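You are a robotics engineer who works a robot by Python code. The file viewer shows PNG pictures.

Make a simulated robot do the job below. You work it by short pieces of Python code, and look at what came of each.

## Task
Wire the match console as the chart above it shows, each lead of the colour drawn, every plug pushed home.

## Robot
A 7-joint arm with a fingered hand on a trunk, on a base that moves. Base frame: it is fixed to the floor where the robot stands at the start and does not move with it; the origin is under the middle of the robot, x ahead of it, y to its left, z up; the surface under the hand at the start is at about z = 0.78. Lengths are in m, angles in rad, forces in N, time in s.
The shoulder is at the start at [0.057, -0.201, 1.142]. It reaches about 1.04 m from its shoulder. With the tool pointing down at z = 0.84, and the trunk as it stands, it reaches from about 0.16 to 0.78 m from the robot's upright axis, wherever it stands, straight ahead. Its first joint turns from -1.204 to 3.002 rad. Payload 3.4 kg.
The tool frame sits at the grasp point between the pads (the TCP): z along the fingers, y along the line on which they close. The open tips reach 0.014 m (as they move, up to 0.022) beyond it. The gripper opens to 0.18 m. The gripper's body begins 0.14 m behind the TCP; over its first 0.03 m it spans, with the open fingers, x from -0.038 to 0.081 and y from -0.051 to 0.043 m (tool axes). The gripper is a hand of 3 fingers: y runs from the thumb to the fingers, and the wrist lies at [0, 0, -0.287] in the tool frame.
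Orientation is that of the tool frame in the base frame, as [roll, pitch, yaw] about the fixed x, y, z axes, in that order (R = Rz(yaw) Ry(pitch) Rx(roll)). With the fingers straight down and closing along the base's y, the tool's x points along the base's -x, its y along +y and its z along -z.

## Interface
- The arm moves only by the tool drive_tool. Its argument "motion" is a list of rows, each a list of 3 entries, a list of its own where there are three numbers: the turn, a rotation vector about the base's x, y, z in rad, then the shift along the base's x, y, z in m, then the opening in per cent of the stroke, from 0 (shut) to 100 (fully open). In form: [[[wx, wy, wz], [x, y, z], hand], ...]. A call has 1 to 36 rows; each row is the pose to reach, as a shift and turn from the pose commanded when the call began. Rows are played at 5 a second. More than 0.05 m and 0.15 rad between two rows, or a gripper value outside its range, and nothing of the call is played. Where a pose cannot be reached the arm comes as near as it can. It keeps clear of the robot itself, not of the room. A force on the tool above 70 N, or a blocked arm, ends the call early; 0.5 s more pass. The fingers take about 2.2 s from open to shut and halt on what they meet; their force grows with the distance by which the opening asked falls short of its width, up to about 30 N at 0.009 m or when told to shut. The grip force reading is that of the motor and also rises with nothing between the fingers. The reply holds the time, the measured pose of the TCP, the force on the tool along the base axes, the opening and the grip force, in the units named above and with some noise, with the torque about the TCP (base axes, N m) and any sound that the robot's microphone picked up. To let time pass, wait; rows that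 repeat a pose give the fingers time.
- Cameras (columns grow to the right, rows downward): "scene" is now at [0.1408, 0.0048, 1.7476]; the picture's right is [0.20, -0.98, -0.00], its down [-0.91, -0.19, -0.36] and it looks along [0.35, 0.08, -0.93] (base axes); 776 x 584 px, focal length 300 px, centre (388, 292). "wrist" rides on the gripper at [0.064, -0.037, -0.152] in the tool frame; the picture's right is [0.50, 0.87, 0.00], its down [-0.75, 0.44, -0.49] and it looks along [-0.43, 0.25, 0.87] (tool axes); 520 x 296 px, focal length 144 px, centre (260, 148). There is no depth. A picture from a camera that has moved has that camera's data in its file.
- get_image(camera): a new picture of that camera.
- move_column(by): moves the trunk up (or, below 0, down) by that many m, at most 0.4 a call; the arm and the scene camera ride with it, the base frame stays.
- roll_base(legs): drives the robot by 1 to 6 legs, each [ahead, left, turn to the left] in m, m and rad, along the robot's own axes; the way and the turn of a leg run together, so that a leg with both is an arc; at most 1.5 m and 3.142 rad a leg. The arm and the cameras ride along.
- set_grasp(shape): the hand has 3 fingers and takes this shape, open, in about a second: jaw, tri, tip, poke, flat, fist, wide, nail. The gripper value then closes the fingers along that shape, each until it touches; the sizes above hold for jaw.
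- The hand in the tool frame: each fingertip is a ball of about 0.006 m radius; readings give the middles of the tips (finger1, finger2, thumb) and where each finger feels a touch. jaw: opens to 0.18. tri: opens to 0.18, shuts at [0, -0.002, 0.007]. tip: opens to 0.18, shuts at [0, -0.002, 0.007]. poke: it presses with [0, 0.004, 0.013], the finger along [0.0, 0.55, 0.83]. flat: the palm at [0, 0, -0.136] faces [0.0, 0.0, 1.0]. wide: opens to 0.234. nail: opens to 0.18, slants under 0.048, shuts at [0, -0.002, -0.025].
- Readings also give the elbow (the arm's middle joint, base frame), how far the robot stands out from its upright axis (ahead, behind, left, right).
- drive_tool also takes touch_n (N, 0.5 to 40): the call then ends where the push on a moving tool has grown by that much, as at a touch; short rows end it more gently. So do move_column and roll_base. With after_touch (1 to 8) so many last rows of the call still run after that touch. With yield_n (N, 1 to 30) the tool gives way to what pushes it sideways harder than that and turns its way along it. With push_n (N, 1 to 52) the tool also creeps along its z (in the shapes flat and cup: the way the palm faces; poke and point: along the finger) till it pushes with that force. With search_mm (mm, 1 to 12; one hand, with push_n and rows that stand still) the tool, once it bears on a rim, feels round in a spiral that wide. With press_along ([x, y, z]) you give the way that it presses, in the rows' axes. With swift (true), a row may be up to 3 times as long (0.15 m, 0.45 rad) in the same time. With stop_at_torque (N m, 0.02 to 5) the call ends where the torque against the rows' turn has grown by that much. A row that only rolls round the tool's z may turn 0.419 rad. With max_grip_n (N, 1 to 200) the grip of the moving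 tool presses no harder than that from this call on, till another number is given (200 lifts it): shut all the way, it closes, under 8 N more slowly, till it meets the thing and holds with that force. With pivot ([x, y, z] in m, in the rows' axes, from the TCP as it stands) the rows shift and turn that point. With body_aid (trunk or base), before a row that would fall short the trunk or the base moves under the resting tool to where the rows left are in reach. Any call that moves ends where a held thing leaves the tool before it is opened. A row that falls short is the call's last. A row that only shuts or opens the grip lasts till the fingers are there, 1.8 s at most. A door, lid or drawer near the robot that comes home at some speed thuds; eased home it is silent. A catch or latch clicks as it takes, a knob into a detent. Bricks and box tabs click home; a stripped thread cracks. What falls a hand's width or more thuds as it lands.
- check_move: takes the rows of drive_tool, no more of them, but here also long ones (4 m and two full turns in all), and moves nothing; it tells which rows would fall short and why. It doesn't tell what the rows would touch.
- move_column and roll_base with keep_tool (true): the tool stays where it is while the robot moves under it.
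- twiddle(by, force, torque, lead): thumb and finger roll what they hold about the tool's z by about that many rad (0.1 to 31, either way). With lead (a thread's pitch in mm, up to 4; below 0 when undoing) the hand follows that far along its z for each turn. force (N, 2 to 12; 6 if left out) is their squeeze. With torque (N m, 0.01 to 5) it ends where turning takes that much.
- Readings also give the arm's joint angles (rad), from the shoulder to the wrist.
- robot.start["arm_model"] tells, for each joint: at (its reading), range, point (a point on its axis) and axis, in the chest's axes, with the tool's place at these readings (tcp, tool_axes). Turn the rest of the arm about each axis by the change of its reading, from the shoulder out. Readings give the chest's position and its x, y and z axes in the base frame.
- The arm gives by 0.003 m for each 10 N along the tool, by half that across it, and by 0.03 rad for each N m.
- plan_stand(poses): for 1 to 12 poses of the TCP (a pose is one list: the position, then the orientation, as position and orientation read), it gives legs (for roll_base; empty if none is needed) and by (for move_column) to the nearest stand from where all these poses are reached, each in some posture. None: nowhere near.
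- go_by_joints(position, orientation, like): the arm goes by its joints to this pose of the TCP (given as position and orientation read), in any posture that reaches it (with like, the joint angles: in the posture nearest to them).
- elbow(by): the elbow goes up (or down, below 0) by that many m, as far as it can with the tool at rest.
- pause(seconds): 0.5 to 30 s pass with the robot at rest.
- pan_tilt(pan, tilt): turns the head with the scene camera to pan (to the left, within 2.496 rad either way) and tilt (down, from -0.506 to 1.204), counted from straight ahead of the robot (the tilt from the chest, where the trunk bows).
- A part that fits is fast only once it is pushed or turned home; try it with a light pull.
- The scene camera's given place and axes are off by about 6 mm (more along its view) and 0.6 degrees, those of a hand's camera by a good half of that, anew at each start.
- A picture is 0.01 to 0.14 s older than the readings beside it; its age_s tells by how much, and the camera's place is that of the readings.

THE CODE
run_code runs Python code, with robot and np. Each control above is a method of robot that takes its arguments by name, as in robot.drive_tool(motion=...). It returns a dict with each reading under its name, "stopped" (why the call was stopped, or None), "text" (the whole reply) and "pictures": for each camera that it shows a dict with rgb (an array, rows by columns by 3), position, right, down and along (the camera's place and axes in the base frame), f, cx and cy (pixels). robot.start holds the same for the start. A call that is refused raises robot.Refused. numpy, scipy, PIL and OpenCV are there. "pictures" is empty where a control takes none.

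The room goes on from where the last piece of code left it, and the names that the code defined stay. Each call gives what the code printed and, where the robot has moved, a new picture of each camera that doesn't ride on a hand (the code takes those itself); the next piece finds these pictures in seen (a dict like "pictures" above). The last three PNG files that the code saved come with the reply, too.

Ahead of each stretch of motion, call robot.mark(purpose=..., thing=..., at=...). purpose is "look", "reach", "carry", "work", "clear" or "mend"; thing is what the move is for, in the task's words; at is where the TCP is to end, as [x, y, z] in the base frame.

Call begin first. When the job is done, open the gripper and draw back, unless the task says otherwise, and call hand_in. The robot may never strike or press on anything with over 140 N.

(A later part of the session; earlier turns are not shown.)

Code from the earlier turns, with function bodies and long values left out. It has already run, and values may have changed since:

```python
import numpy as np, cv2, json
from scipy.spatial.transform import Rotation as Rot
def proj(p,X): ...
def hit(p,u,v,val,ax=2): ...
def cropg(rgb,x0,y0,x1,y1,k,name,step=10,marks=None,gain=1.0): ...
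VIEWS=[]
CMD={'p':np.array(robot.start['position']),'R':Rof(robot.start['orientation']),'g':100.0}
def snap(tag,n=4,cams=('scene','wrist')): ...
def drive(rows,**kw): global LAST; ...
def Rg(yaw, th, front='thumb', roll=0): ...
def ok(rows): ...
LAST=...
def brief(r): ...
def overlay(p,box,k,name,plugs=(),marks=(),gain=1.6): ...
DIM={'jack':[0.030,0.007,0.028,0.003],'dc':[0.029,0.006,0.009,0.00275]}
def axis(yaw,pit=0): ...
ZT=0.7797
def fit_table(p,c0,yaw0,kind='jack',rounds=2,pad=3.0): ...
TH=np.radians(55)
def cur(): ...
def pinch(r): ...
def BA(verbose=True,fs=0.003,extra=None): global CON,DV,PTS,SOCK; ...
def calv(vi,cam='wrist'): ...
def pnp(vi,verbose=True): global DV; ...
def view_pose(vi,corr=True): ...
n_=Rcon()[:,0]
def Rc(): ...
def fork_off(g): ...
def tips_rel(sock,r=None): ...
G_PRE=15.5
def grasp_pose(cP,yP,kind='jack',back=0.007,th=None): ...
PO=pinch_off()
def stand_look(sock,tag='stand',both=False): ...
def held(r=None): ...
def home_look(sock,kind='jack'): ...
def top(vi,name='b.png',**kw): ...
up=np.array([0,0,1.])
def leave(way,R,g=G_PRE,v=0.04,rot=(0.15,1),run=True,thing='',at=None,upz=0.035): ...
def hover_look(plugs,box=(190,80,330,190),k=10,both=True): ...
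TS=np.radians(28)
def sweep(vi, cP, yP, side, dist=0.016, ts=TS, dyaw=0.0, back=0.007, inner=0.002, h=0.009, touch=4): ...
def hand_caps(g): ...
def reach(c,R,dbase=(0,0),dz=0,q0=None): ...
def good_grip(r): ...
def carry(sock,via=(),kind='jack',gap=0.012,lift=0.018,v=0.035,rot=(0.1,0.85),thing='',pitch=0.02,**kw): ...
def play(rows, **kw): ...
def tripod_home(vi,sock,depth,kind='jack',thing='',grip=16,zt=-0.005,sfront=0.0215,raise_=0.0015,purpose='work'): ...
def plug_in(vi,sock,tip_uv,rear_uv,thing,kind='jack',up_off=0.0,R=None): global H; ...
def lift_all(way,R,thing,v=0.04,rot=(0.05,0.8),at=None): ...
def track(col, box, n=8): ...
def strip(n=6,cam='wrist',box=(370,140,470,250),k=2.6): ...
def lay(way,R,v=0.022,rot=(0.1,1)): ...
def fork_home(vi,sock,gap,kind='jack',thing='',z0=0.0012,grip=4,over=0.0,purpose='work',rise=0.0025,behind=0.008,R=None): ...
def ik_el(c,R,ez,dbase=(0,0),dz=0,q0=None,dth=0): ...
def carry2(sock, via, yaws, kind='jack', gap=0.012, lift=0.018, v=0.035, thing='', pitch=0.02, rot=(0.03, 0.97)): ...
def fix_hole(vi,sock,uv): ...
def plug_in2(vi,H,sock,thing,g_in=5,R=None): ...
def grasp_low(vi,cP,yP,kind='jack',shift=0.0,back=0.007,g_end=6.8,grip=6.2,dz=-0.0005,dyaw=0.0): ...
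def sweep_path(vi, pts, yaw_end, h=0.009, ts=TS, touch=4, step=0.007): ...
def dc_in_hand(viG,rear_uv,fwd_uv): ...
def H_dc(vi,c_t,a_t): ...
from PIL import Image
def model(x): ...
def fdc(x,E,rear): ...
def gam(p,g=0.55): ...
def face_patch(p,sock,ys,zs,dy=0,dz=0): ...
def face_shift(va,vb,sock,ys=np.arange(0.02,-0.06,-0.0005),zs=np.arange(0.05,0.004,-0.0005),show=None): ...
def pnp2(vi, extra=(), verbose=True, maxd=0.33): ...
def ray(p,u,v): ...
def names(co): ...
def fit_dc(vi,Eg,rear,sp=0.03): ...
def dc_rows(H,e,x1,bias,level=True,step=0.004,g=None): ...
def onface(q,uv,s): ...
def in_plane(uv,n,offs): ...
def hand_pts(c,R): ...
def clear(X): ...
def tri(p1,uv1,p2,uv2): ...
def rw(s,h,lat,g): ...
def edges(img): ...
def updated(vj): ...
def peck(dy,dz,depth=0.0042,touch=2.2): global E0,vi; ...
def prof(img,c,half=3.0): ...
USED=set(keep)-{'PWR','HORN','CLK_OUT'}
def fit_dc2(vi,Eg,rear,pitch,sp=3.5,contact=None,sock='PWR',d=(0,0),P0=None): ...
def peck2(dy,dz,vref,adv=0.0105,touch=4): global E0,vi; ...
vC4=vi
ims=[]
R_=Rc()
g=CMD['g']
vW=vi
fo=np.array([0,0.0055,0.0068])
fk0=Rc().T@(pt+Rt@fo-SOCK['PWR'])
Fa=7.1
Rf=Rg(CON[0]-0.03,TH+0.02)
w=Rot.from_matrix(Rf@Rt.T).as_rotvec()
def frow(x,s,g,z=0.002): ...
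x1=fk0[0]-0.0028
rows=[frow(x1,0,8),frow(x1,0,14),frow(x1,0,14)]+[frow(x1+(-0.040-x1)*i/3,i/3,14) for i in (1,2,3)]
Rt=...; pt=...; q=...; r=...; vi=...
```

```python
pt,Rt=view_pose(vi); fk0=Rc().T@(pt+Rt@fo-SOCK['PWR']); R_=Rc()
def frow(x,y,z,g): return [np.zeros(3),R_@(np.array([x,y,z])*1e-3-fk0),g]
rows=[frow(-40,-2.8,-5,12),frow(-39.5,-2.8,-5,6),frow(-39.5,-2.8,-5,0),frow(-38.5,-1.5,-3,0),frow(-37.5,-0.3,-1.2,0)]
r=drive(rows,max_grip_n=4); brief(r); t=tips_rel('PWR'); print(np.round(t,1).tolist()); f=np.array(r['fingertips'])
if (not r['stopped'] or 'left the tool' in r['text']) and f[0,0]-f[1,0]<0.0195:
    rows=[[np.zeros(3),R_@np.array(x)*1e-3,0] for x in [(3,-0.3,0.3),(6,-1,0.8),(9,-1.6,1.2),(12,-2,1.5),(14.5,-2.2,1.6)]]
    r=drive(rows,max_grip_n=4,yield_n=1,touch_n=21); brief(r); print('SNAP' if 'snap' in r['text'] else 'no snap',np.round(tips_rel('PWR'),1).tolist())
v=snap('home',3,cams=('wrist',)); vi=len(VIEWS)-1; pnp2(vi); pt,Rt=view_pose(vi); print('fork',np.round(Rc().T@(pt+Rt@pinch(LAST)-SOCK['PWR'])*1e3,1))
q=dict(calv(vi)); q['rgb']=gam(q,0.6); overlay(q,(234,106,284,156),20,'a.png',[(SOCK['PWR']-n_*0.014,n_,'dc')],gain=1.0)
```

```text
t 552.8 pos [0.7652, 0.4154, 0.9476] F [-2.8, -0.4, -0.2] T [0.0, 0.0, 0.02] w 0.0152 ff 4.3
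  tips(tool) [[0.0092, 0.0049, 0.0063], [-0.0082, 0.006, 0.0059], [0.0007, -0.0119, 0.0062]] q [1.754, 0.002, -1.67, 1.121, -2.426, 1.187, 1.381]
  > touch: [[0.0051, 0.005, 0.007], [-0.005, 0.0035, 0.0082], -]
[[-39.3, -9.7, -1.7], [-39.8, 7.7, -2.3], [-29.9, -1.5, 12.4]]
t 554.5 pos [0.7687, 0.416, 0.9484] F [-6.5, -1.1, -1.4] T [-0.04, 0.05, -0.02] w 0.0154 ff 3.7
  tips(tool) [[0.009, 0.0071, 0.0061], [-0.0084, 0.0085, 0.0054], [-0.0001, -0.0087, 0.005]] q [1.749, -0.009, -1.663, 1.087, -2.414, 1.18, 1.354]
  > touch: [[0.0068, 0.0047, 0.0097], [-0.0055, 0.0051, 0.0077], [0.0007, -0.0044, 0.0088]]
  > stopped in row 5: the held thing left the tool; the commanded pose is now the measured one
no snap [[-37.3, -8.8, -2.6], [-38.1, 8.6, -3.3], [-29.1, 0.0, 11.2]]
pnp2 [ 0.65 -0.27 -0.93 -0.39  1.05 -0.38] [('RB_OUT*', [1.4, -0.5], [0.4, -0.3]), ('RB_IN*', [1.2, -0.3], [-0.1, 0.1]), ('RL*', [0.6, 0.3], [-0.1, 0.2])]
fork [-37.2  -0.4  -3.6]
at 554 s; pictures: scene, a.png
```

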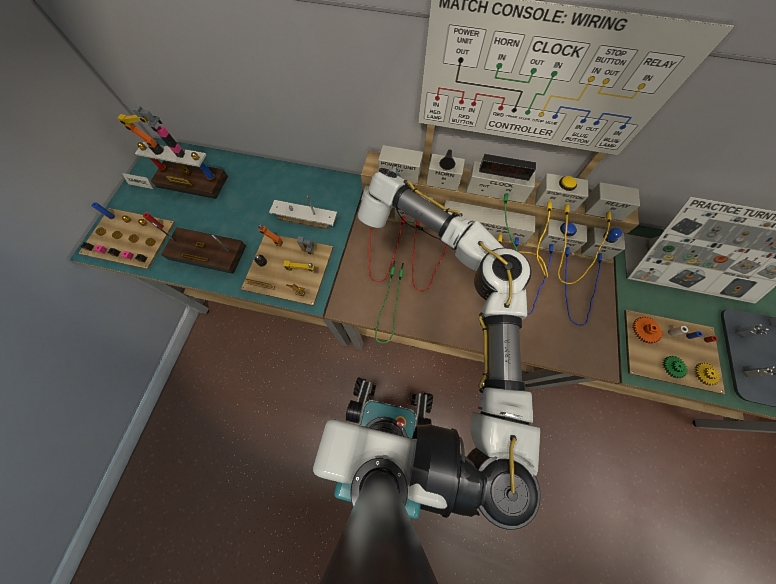

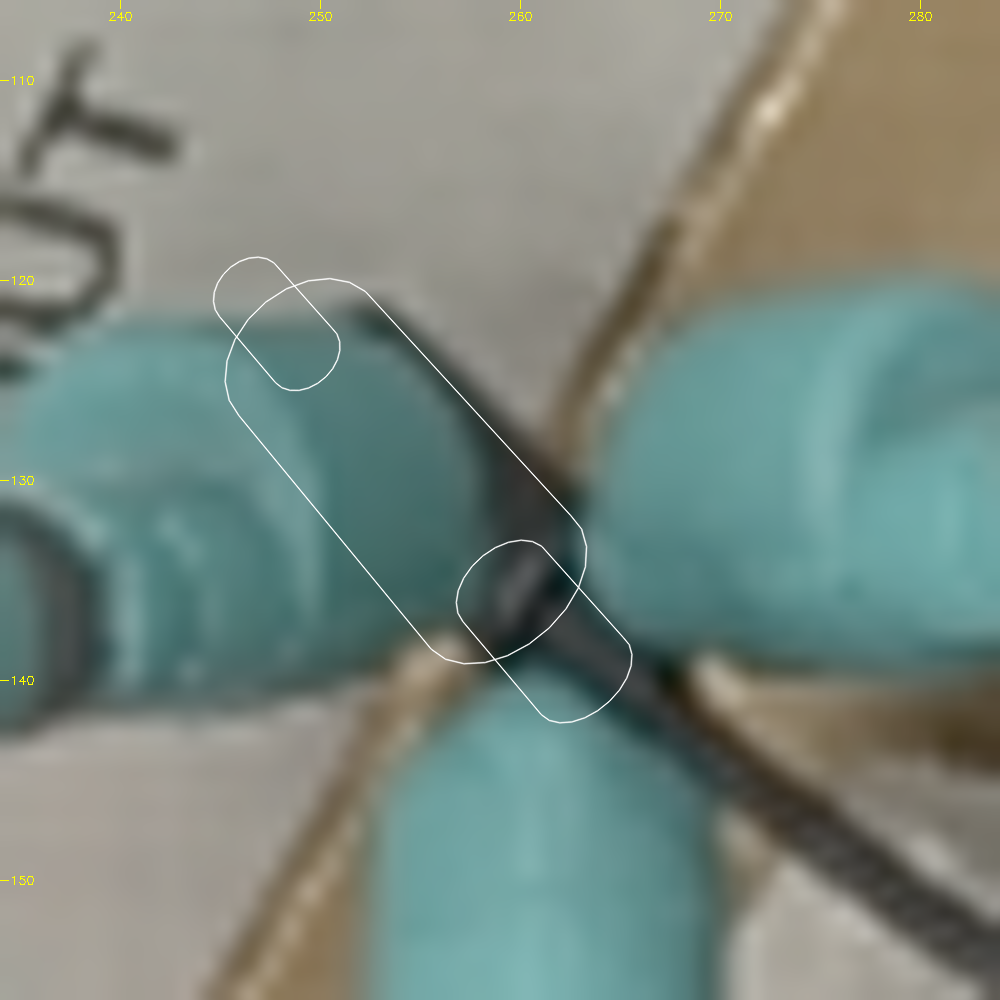

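```python
import inspect
vi=home_look('PWR','dc'); print(np.round(tips_rel('PWR'),1)); print(LAST['text'])
top(vi)
```

```text
no holes seen
fork by picture [-36.3   0.6  -3.6]
[[-37.3  -8.8  -2.6]
 [-38.1   8.6  -3.3]
 [-29.1   0.   11.2]]
t: 554.5
position: [0.7687, 0.416, 0.9484]
orientation: [-2.163, 0.001, -1.623]
force: [-6.5, -1.1, -1.4]
ft_torque: [-0.04, 0.05, -0.02]
gripper_width: 0.0154
finger_force: 3.7
shape: tip
fingertips: [[0.009, 0.0071, 0.0061], [-0.0084, 0.0085, 0.0054], [-0.0001, -0.0087, 0.005]]
touch: [[0.0068, 0.0047, 0.0097], [-0.0055, 0.0051, 0.0077], [0.0007, -0.0044, 0.0088]]
joint angles: [1.749, -0.009, -1.663, 1.087, -2.414, 1.18, 1.354]
elbow: [0.3652, 0.117, 1.1793]
joints allow a turn about the tool's z of: [1.92, -4.538]
trunk travel left (down, up): [-0.263, 0.279]
robot x, y, heading: [-0.0665, 0.2871, -0.012]
stands out: [0.852, 0.282, 0.267, 0.27]
chest position: [-0.0307, 0.2868, 1.1559]
chest axes: [[0.9937, -0.0142, -0.1116], [0.0145, 0.9999, 0.0016], [0.1116, -0.0032, 0.9938]]
head pan, tilt: [0.204, 1.197]
stopped in row 5: the held thing left the tool; the commanded pose is now the measured one
at 554 s; pictures: a.png, b.png
```

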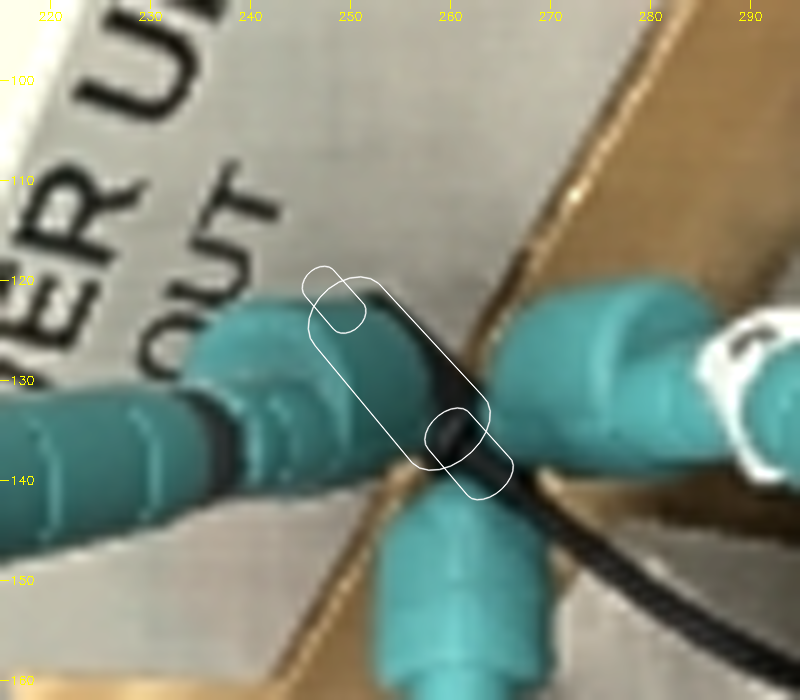

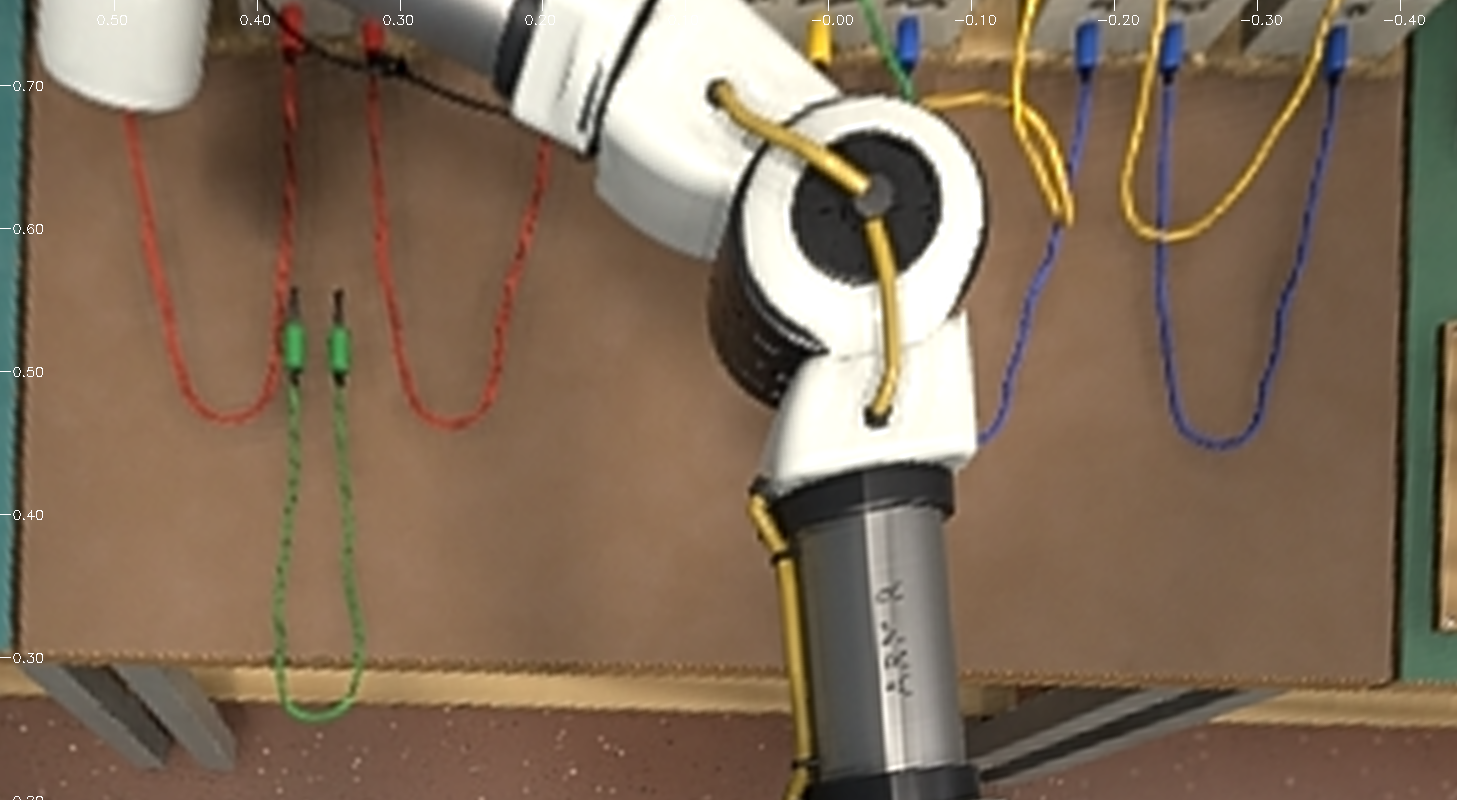

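```python
l=Rc()[:,1]
D=0.012; ff=up*0.003-l*0.0015
robot.mark(purpose='work',thing='black lead plug into the power unit socket',at=list(map(float,cur()[0]+n_*0.004)))
r=drive([[[0,0,0],n_*D*i/4+ff*min(1,i/3),0] for i in range(1,5)],max_grip_n=4,yield_n=1,touch_n=19); brief(r)
print(np.round(tips_rel('PWR'),1))
vi=home_look('PWR','dc')
```

```text
t 555.8 pos [0.7711, 0.4151, 0.9493] F [-2.3, -0.9, -0.1] T [-0.03, 0.01, 0.0] w 0.015 ff 4.2
  tips(tool) [[0.0082, 0.0062, 0.0064], [-0.0082, 0.0055, 0.0043], [-0.0001, -0.0087, 0.005]] q [1.749, -0.016, -1.658, 1.075, -2.414, 1.183, 1.353]
  > touch: [[0.0055, 0.0041, 0.0085], [-0.0065, 0.0034, 0.0092], [-0.0007, -0.0047, 0.0085]]
  > heard: snap
  > stopped in row 4: the held thing left the tool; the commanded pose is now the measured one
[[-34.2  -8.9  -1.1]
 [-34.9   7.5   0.7]
 [-26.7  -0.9  12. ]]
no holes seen
fork by picture [-33.   -0.2   0.8]
at 556 s; pictures: scene, a.png
```

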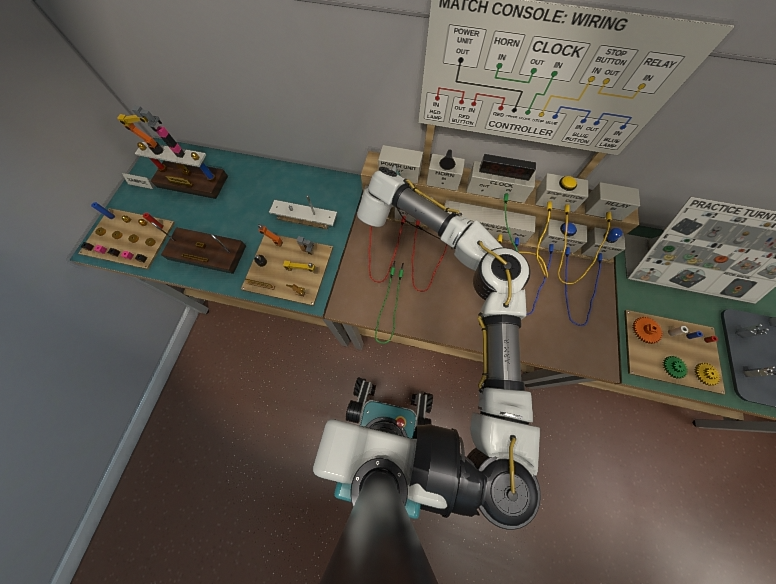

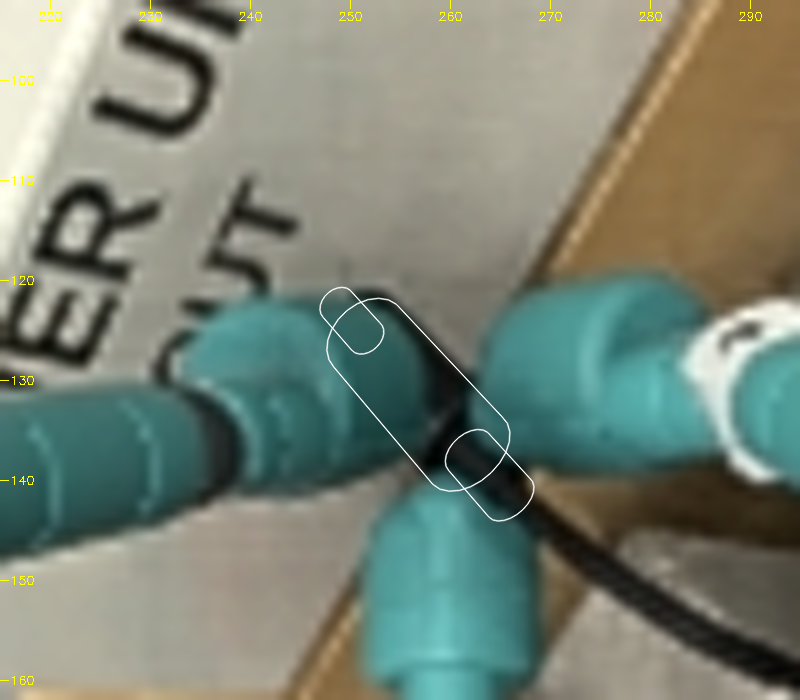

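```python
USED.add('PWR')
print(TS,TH,G_PRE,PO,CON)
vi=len(VIEWS)-1
top(vi,name='b.png',x0=0.66,y0=0.50,w=0.32,h=0.42,res=0.0004)
```

```text
0.4886921905584123 0.9599310885968813 15.5 [0.     0.0075 0.0068] [-0.0208  0.7236  0.8168  0.798   0.9417  0.7872]
at 556 s; pictures: b.png
```

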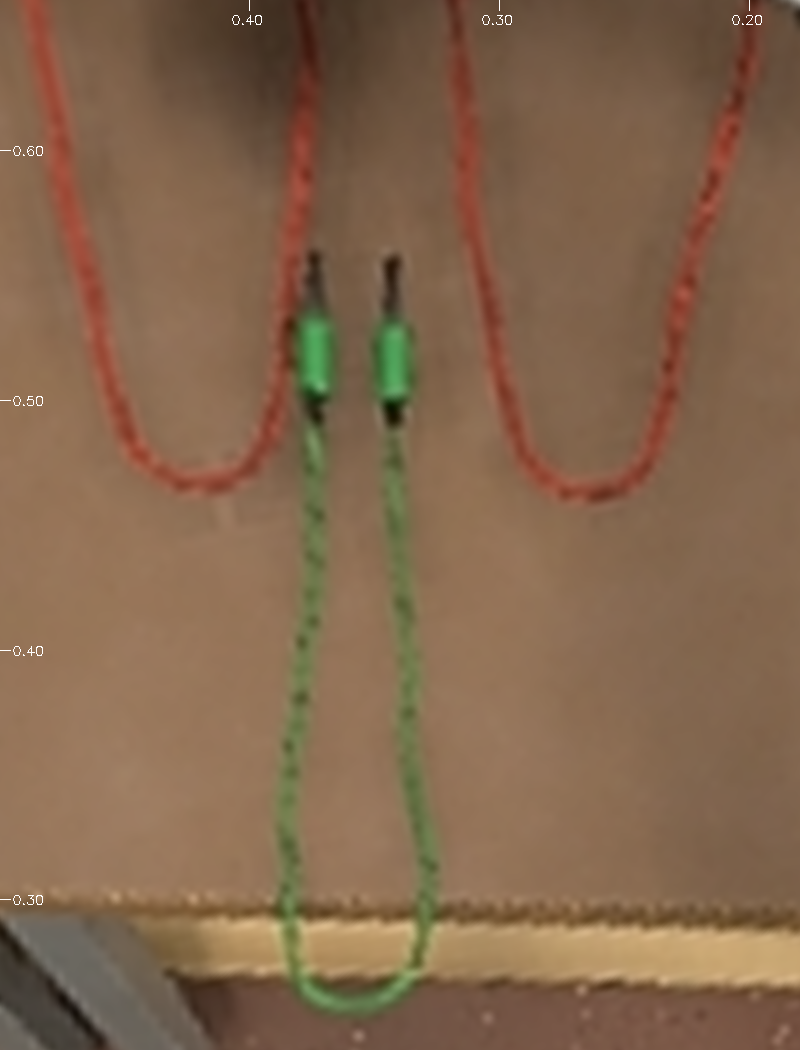

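```python
p=calv(vi,'scene')
G1a=np.array([0.517,0.3735,ZT+0.0065]); G1b=np.array([0.516,0.342,ZT+0.0065])
for db in [(0,0),(0.01,-0.04),(0.015,-0.075)]:
    print(db)
    print(' G1b steep',reach(G1b+[-0.02,0,0.03],Rg(0,TS),db)); print(' G1b',reach(G1b,Rg(0,TH),db))
    for s in ['CLK_OUT','HORN']: print(' ',s,reach(SOCK[s]-n_*0.03,Rg(CON[0],TH),db))
    for y in (60,90,110): print('  yaw',y,reach([0.5,0.35,ZT+0.007],Rg(np.radians(y),TH),db))
print(SOCK['CLK_OUT'],SOCK['HORN'])
```

```text
(0, 0)
 G1b steep ([1.79, 0.3, -1.81, 1.81, -2.02, 1.33, 1.59], np.float64(0.0), 'margin', np.float64(0.68), 'elbow', [0.36, 0.0, 1.19])
 G1b ([1.73, 0.15, -2.03, 1.99, -2.62, 1.53, 2.08], np.float64(0.0), 'margin', np.float64(0.24), 'elbow', [0.37, 0.06, 1.16])
  CLK_OUT ([1.72, 0.69, -1.61, 1.51, -2.35, 0.97, 1.1], np.float64(0.0), 'margin', np.float64(0.51), 'elbow', [0.3, -0.13, 1.17])
  HORN ([1.82, 0.38, -1.76, 1.39, -2.34, 1.04, 1.31], np.float64(0.0), 'margin', np.float64(0.53), 'elbow', [0.35, -0.03, 1.2])
  yaw 60 ([0.97, 0.79, -1.19, 1.86, -1.94, 0.59, -0.16], np.float64(0.0), 'margin', np.float64(0.66), 'elbow', [0.21, -0.17, 0.98])
  yaw 90 ([2.01, 0.34, -2.54, 1.55, -2.61, -0.58, 1.02], np.float64(0.0), 'margin', np.float64(0.03), 'elbow', [0.34, -0.03, 1.25])
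  yaw 110 ([1.93, 0.21, -2.54, 1.24, -2.8, -0.99, 1.05], np.float64(0.0), 'margin', np.float64(0.02), 'elbow', [0.36, 0.02, 1.23])
(0.01, -0.04)
 G1b steep ([1.79, 0.19, -1.81, 1.75, -2.0, 1.34, 1.64], np.float64(0.0), 'margin', np.float64(0.59), 'elbow', [0.38, 0.0, 1.19])
 G1b ([1.73, 0.04, -2.01, 1.92, -2.58, 1.56, 2.09], np.float64(0.0), 'margin', np.float64(0.28), 'elbow', [0.38, 0.06, 1.16])
  CLK_OUT ([1.76, 0.62, -1.66, 1.53, -2.37, 1.02, 1.19], np.float64(0.0), 'margin', np.float64(0.49), 'elbow', [0.32, -0.15, 1.18])
  HORN ([1.84, 0.29, -1.78, 1.37, -2.33, 1.08, 1.37], np.float64(0.0), 'margin', np.float64(0.53), 'elbow', [0.37, -0.04, 1.21])
  yaw 60 ([1.04, 0.72, -1.27, 1.88, -2.09, 0.61, 0.04], np.float64(0.0), 'margin', np.float64(0.64), 'elbow', [0.24, -0.18, 0.98])
  yaw 90 ([2.0, 0.28, -2.51, 1.57, -2.56, -0.52, 1.01], np.float64(0.0), 'margin', np.float64(0.06), 'elbow', [0.36, -0.04, 1.25])
  yaw 110 ([1.94, 0.15, -2.53, 1.27, -2.77, -0.93, 1.07], np.float64(0.0), 'margin', np.float64(0.04), 'elbow', [0.37, 0.01, 1.23])
(0.015, -0.075)
 G1b steep ([1.79, 0.1, -1.81, 1.69, -1.99, 1.35, 1.66], np.float64(0.0), 'margin', np.float64(0.5), 'elbow', [0.38, 0.0, 1.19])
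 G1b ([1.71, -0.04, -1.99, 1.84, -2.56, 1.57, 2.08], np.float64(0.0), 'margin', np.float64(0.31), 'elbow', [0.38, 0.06, 1.15])
  CLK_OUT ([1.79, 0.55, -1.7, 1.53, -2.37, 1.05, 1.27], np.float64(0.0), 'margin', np.float64(0.49), 'elbow', [0.34, -0.16, 1.19])
  HORN ([1.85, 0.21, -1.79, 1.33, -2.32, 1.1, 1.4], np.float64(0.0), 'margin', np.float64(0.55), 'elbow', [0.38, -0.04, 1.21])
  yaw 60 ([1.06, 0.64, -1.29, 1.87, -2.19, 0.65, 0.15], np.float64(0.0), 'margin', np.float64(0.64), 'elbow', [0.27, -0.19, 0.97])
  yaw 90 ([1.99, 0.22, -2.48, 1.56, -2.52, -0.48, 1.02], np.float64(0.0), 'margin', np.float64(0.09), 'elbow', [0.37, -0.06, 1.25])
  yaw 110 ([1.93, 0.09, -2.51, 1.26, -2.75, -0.89, 1.09], np.float64(0.0), 'margin', np.float64(0.06), 'elbow', [0.38, -0.01, 1.23])
[0.8008 0.1248 0.9417] [0.8036 0.2596 0.9417]
at 556 s; pictures: none, as the robot has not moved
```

```python
Rs=Rg(0.0,TS); cf=G1b+np.array([-0.023,-0.007,0]); cf[2]=ZT+0.034
hov=cf+Rs@(PO-fork_off(G_PRE))
r=leave([[0.64,0.385,0.965],[0.53,0.345,0.885],hov],Rs,thing='green lead plug for the clock out socket',upz=0.04)
vi,out=hover_look([(G1b,0.0),(G1a,0.0)],box=(170,60,350,200),k=7)
top(vi)
```

```text
t 558.8 pos [0.4998, 0.3327, 0.8242] F [-0.7, 0.3, -0.1] T [-0.01, 0.01, 0.0] w 0.0275 ff 0.0
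  tips(tool) [[0.0174, 0.0102, 0.0065], [-0.0173, 0.011, 0.0068], [0.0001, -0.0202, 0.0068]] q [1.663, 0.339, -1.667, 1.829, -2.107, 1.442, 1.534]
163 wrist {}
no holes seen
[0.5141 0.344  0.7867] -1.7761140987326955 6.645620934922473
[0.5156 0.3764 0.7867] 0.12750733183463323 5.143965920550221
at 559 s; pictures: scene, a.png, b.png
```

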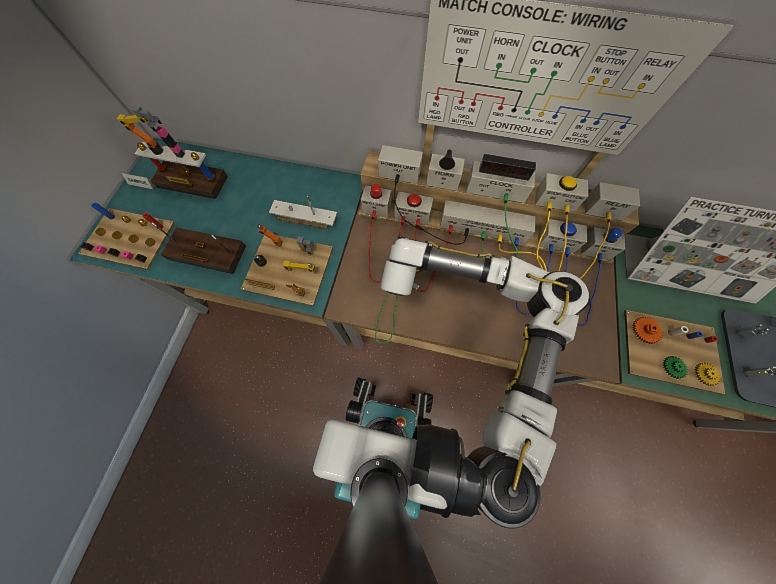

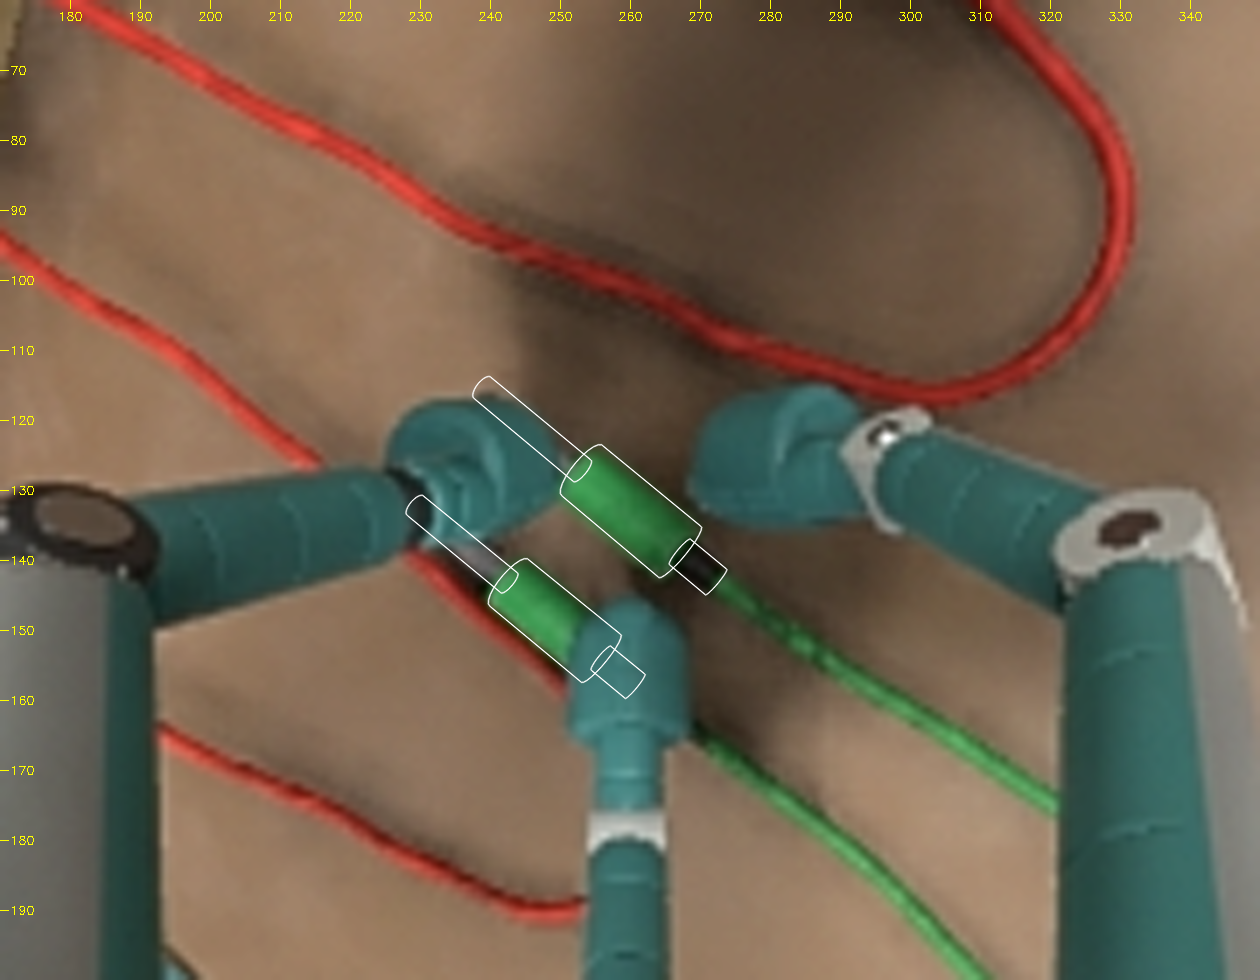

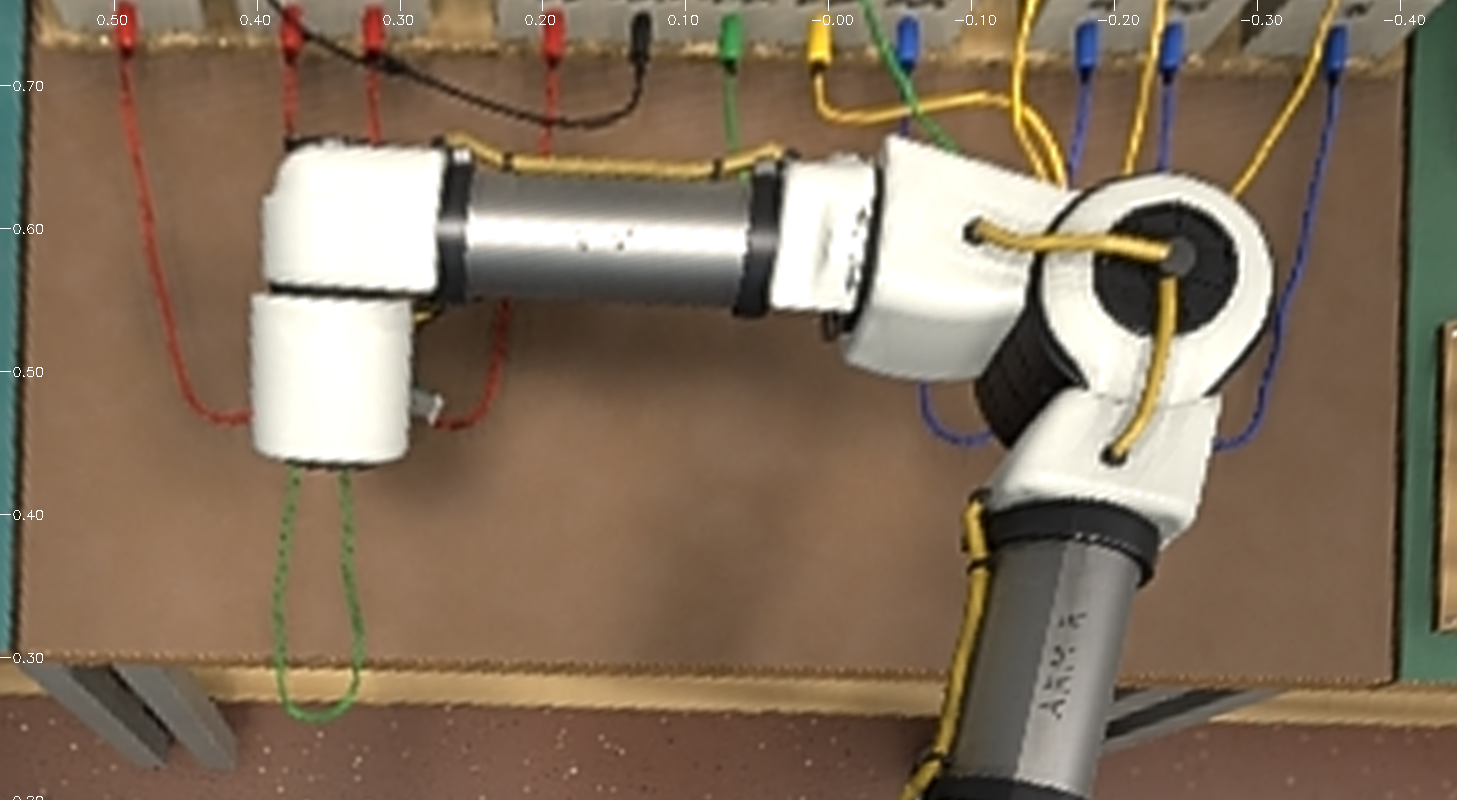

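```python
p=calv(vi)
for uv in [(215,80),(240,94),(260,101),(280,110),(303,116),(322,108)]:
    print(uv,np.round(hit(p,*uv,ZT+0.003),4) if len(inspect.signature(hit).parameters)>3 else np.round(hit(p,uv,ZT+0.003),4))
```

```text
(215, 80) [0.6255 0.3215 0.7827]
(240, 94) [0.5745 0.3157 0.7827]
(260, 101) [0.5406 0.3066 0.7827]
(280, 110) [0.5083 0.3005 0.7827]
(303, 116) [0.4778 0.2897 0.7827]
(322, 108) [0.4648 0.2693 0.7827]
at 559 s; pictures: none, as the robot has not moved
```

```python
(cB,yB,_),(cA,yA,_)=out
robot.mark(purpose='reach',thing='green lead plug for the clock out socket',at=list(map(float,cB+[-0.02,-0.02,0.005])))
c2=sweep(vi,cB,yB,+1,dist=0.016,back=0.021,inner=0.007,h=0.0095)
vi,out=hover_look([(cB+[0,-0.011,0],yB+0.1)],box=(190,80,330,190),k=9,both=False)
```

```text
t 561.5 pos [0.4898, 0.321, 0.8015] F [0.3, -0.2, 0.2] T [0.03, -0.01, 0.0] w 0.028 ff 0.0
  tips(tool) [[0.0174, 0.0102, 0.0065], [-0.0173, 0.011, 0.0068], [0.0001, -0.0202, 0.0068]] q [1.625, 0.218, -1.916, 2.077, -2.683, 1.686, 2.0]
 tips z [ 9.8  8.9 34.4]
164 wrist {}
no holes seen
[0.5121 0.3323 0.7867] 5.737222127733431 5.799007620652689
at 562 s; pictures: scene, a.png
```

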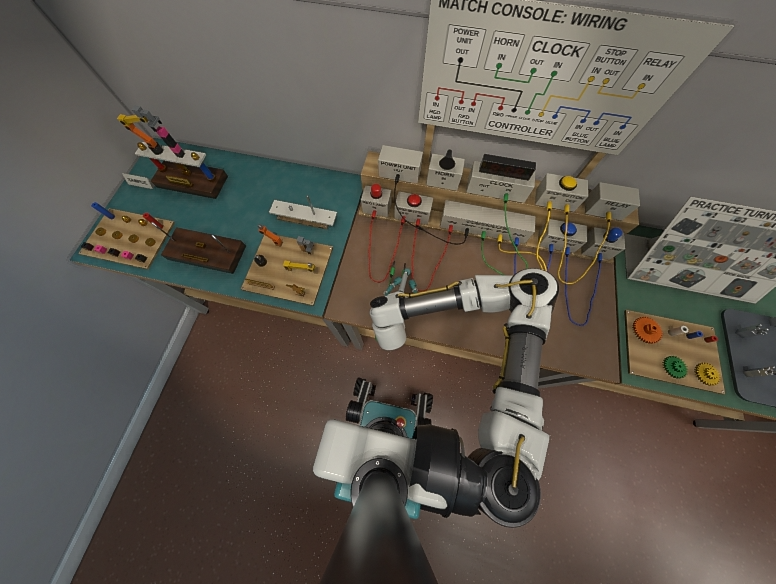

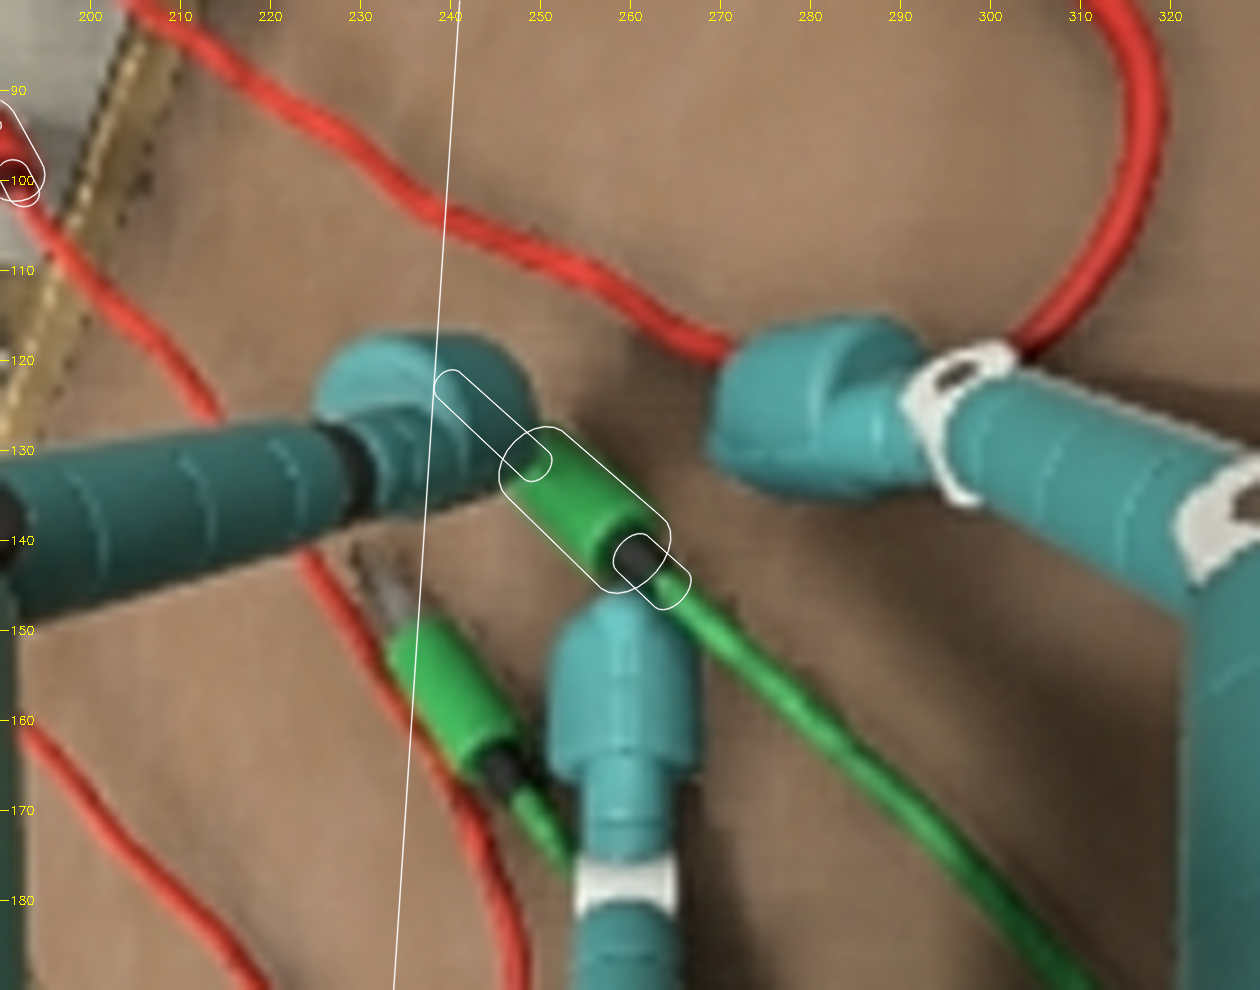

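```python
p=calv(vi)
for x0 in (0.514,0.517,0.520):
    c,y,e=fit_table(p,np.array([x0,0.332,ZT+0.0065]),0.08,'jack',rounds=3); print(c,np.degrees(y),e)
print(hit(p,259.3,140.3,ZT+0.0065),hit(p,263,143.7,ZT+0.0065))
print(DIM)
overlay(p,(232,115,282,160),20,'a.png',[(c,axis(y),'jack')])
```

```text
[0.5121 0.3323 0.7867] 5.922333524176853 5.778876888339968
[0.5121 0.3323 0.7867] 5.82074189200765 5.795491627712611
[0.5189 0.3327 0.7867] 2.712370971473416 9.709780643809747
[0.5012 0.3311 0.7862] [0.4924 0.3302 0.7862]
{'jack': [0.028, 0.007, 0.03, 0.003], 'dc': [0.028, 0.0062, 0.009, 0.00275]}
at 562 s; pictures: a.png
```

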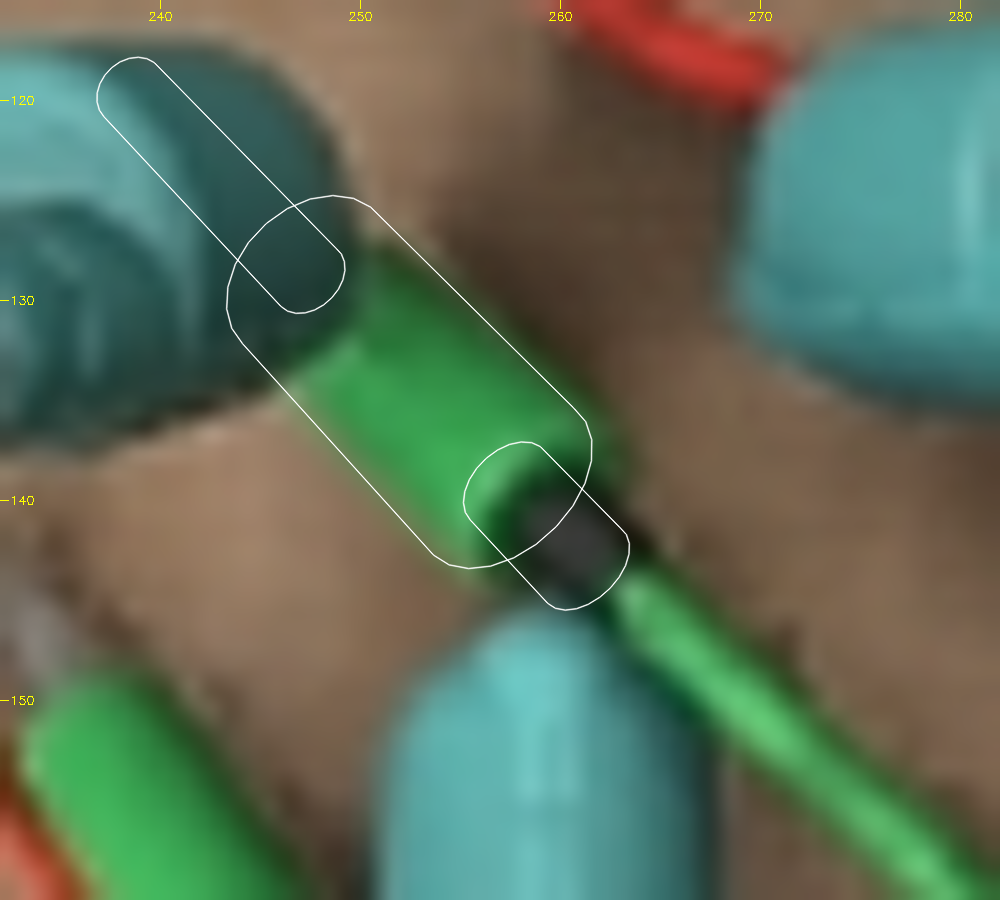

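```python
cB=np.array([0.5138,0.3324,ZT+0.0065]); yB=np.radians(5.5)
robot.mark(purpose='reach',thing='green lead plug for the clock out socket',at=list(map(float,grasp_pose(cB,yB)[0]-Rg(yB,TH)@PO)))
r=grasp_low(vi,cB,yB,g_end=6.5,grip=6.2,dz=-0.001)
print(good_grip(r))
v=snap('g',3,cams=('wrist',)); vi=len(VIEWS)-1; pnp(vi,False); cropg(calv(vi)['rgb'],215,92,305,172,11,'a.png',gain=1.3,step=10)
```

```text
t 563.1 pos [0.506, 0.332, 0.7951] F [-0.5, 0.3, -0.9] T [0.0, 0.0, -0.01] w 0.0166 ff 6.4
  tips(tool) [[0.0116, 0.0043, 0.0064], [-0.0109, 0.0043, 0.0062], [-0.0009, -0.0089, 0.0049]] q [1.649, 0.271, -1.951, 2.08, -2.737, 1.525, 1.925]
  > mean force: [0.46, 0.02, -0.3]
  > touch: [[0.007, 0.0041, 0.0055], [-0.0069, 0.0039, 0.0058], [0.0002, -0.0057, 0.0082]]
 tips z [ 8.3  8.3 19.9]
  span 0.0225 contact below tip centre -0.0006
True
no holes seen
at 563 s; pictures: scene, a.png
```

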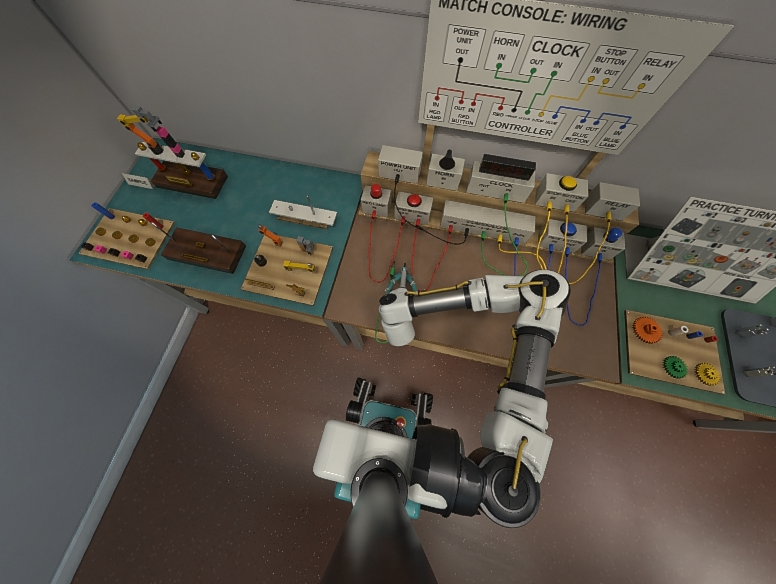

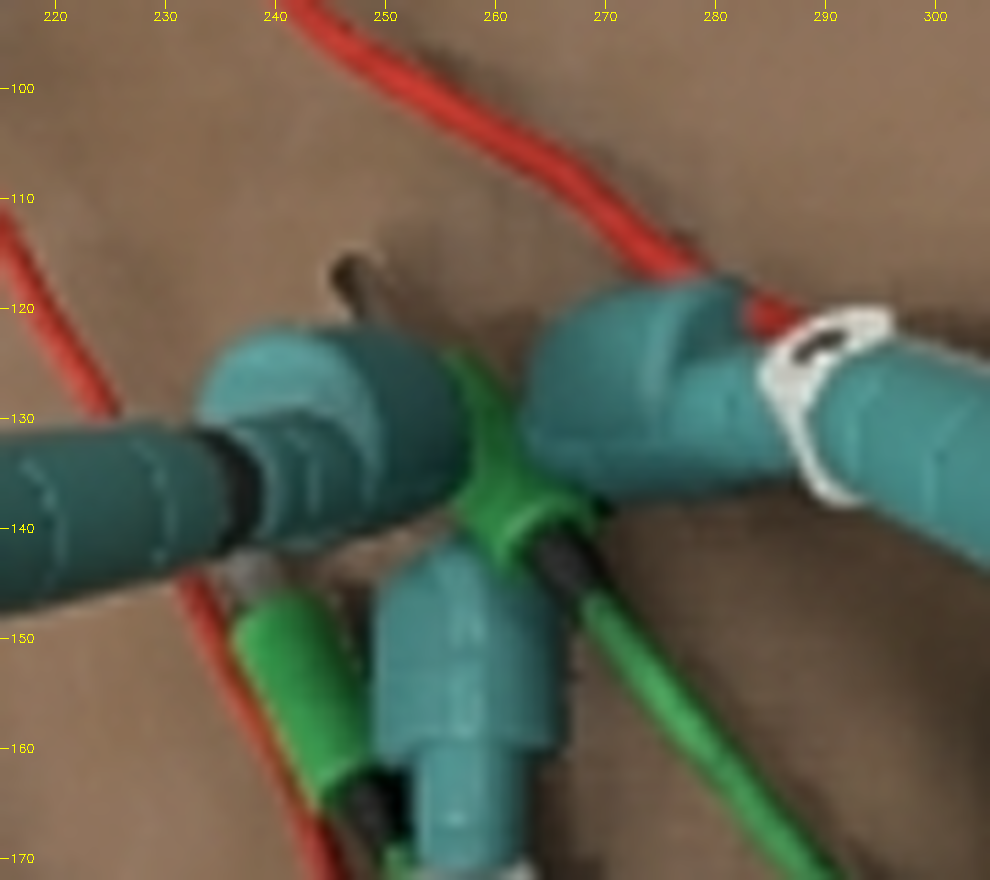

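```python
print(SOCK['CLK_IN'])
r=carry('CLK_OUT',via=[[0.525,0.275,0.865],[0.60,0.17,0.93],[0.68,0.13,0.948]],thing='green lead plug to the clock out socket',lift=0.02)
vi=stand_look('CLK_OUT',both=True); pnp2(vi); print(held()); 
cropg(calv(vi)['rgb'],230,102,280,152,22,'a.png',gain=1.6,step=5,marks=[proj(calv(vi),SOCK['CLK_OUT'])]); top(vi)
```

```text
[0.7991 0.0448 0.9417]
rows 14
t 566.5 pos [0.7344, 0.1245, 0.9496] F [-0.1, 0.6, -0.8] T [-0.02, 0.0, -0.02] w 0.0166 ff 6.0
  tips(tool) [[0.0117, 0.0055, 0.0053], [-0.0109, 0.0043, 0.0062], [-0.0009, -0.0089, 0.0049]] q [1.944, 0.679, -1.93, 1.66, -2.367, 0.929, 1.377]
  > touch: [[0.0078, 0.0053, 0.0056], [-0.0066, 0.0047, 0.0062], [0.0002, -0.0053, 0.0084]]
166 wrist {'HORN': [1.8, -0.7]}
pnp [-0.0703 -0.6253  0.0827  1.5742 -0.1044  0.5409]
pnp2 [-0.51 -0.47 -0.08  1.91  1.33  0.76] [('HORN', [-0.0, -0.6], [0.0, -0.0]), ('C_STOP*', [0.2, -0.8], [0.1, -0.2]), ('C_BLUE*', [0.5, -0.9], [0.2, -0.0]), ('CLK_IN*', [-0.2, -0.7], [-0.1, 0.1]), ('C_RED*', [-0.1, -0.3], [-0.0, 0.2]), ('C_CLK*', [-0.5, -0.4], [-0.5, 0.1])]
True
at 567 s; pictures: scene, a.png, b.png
```

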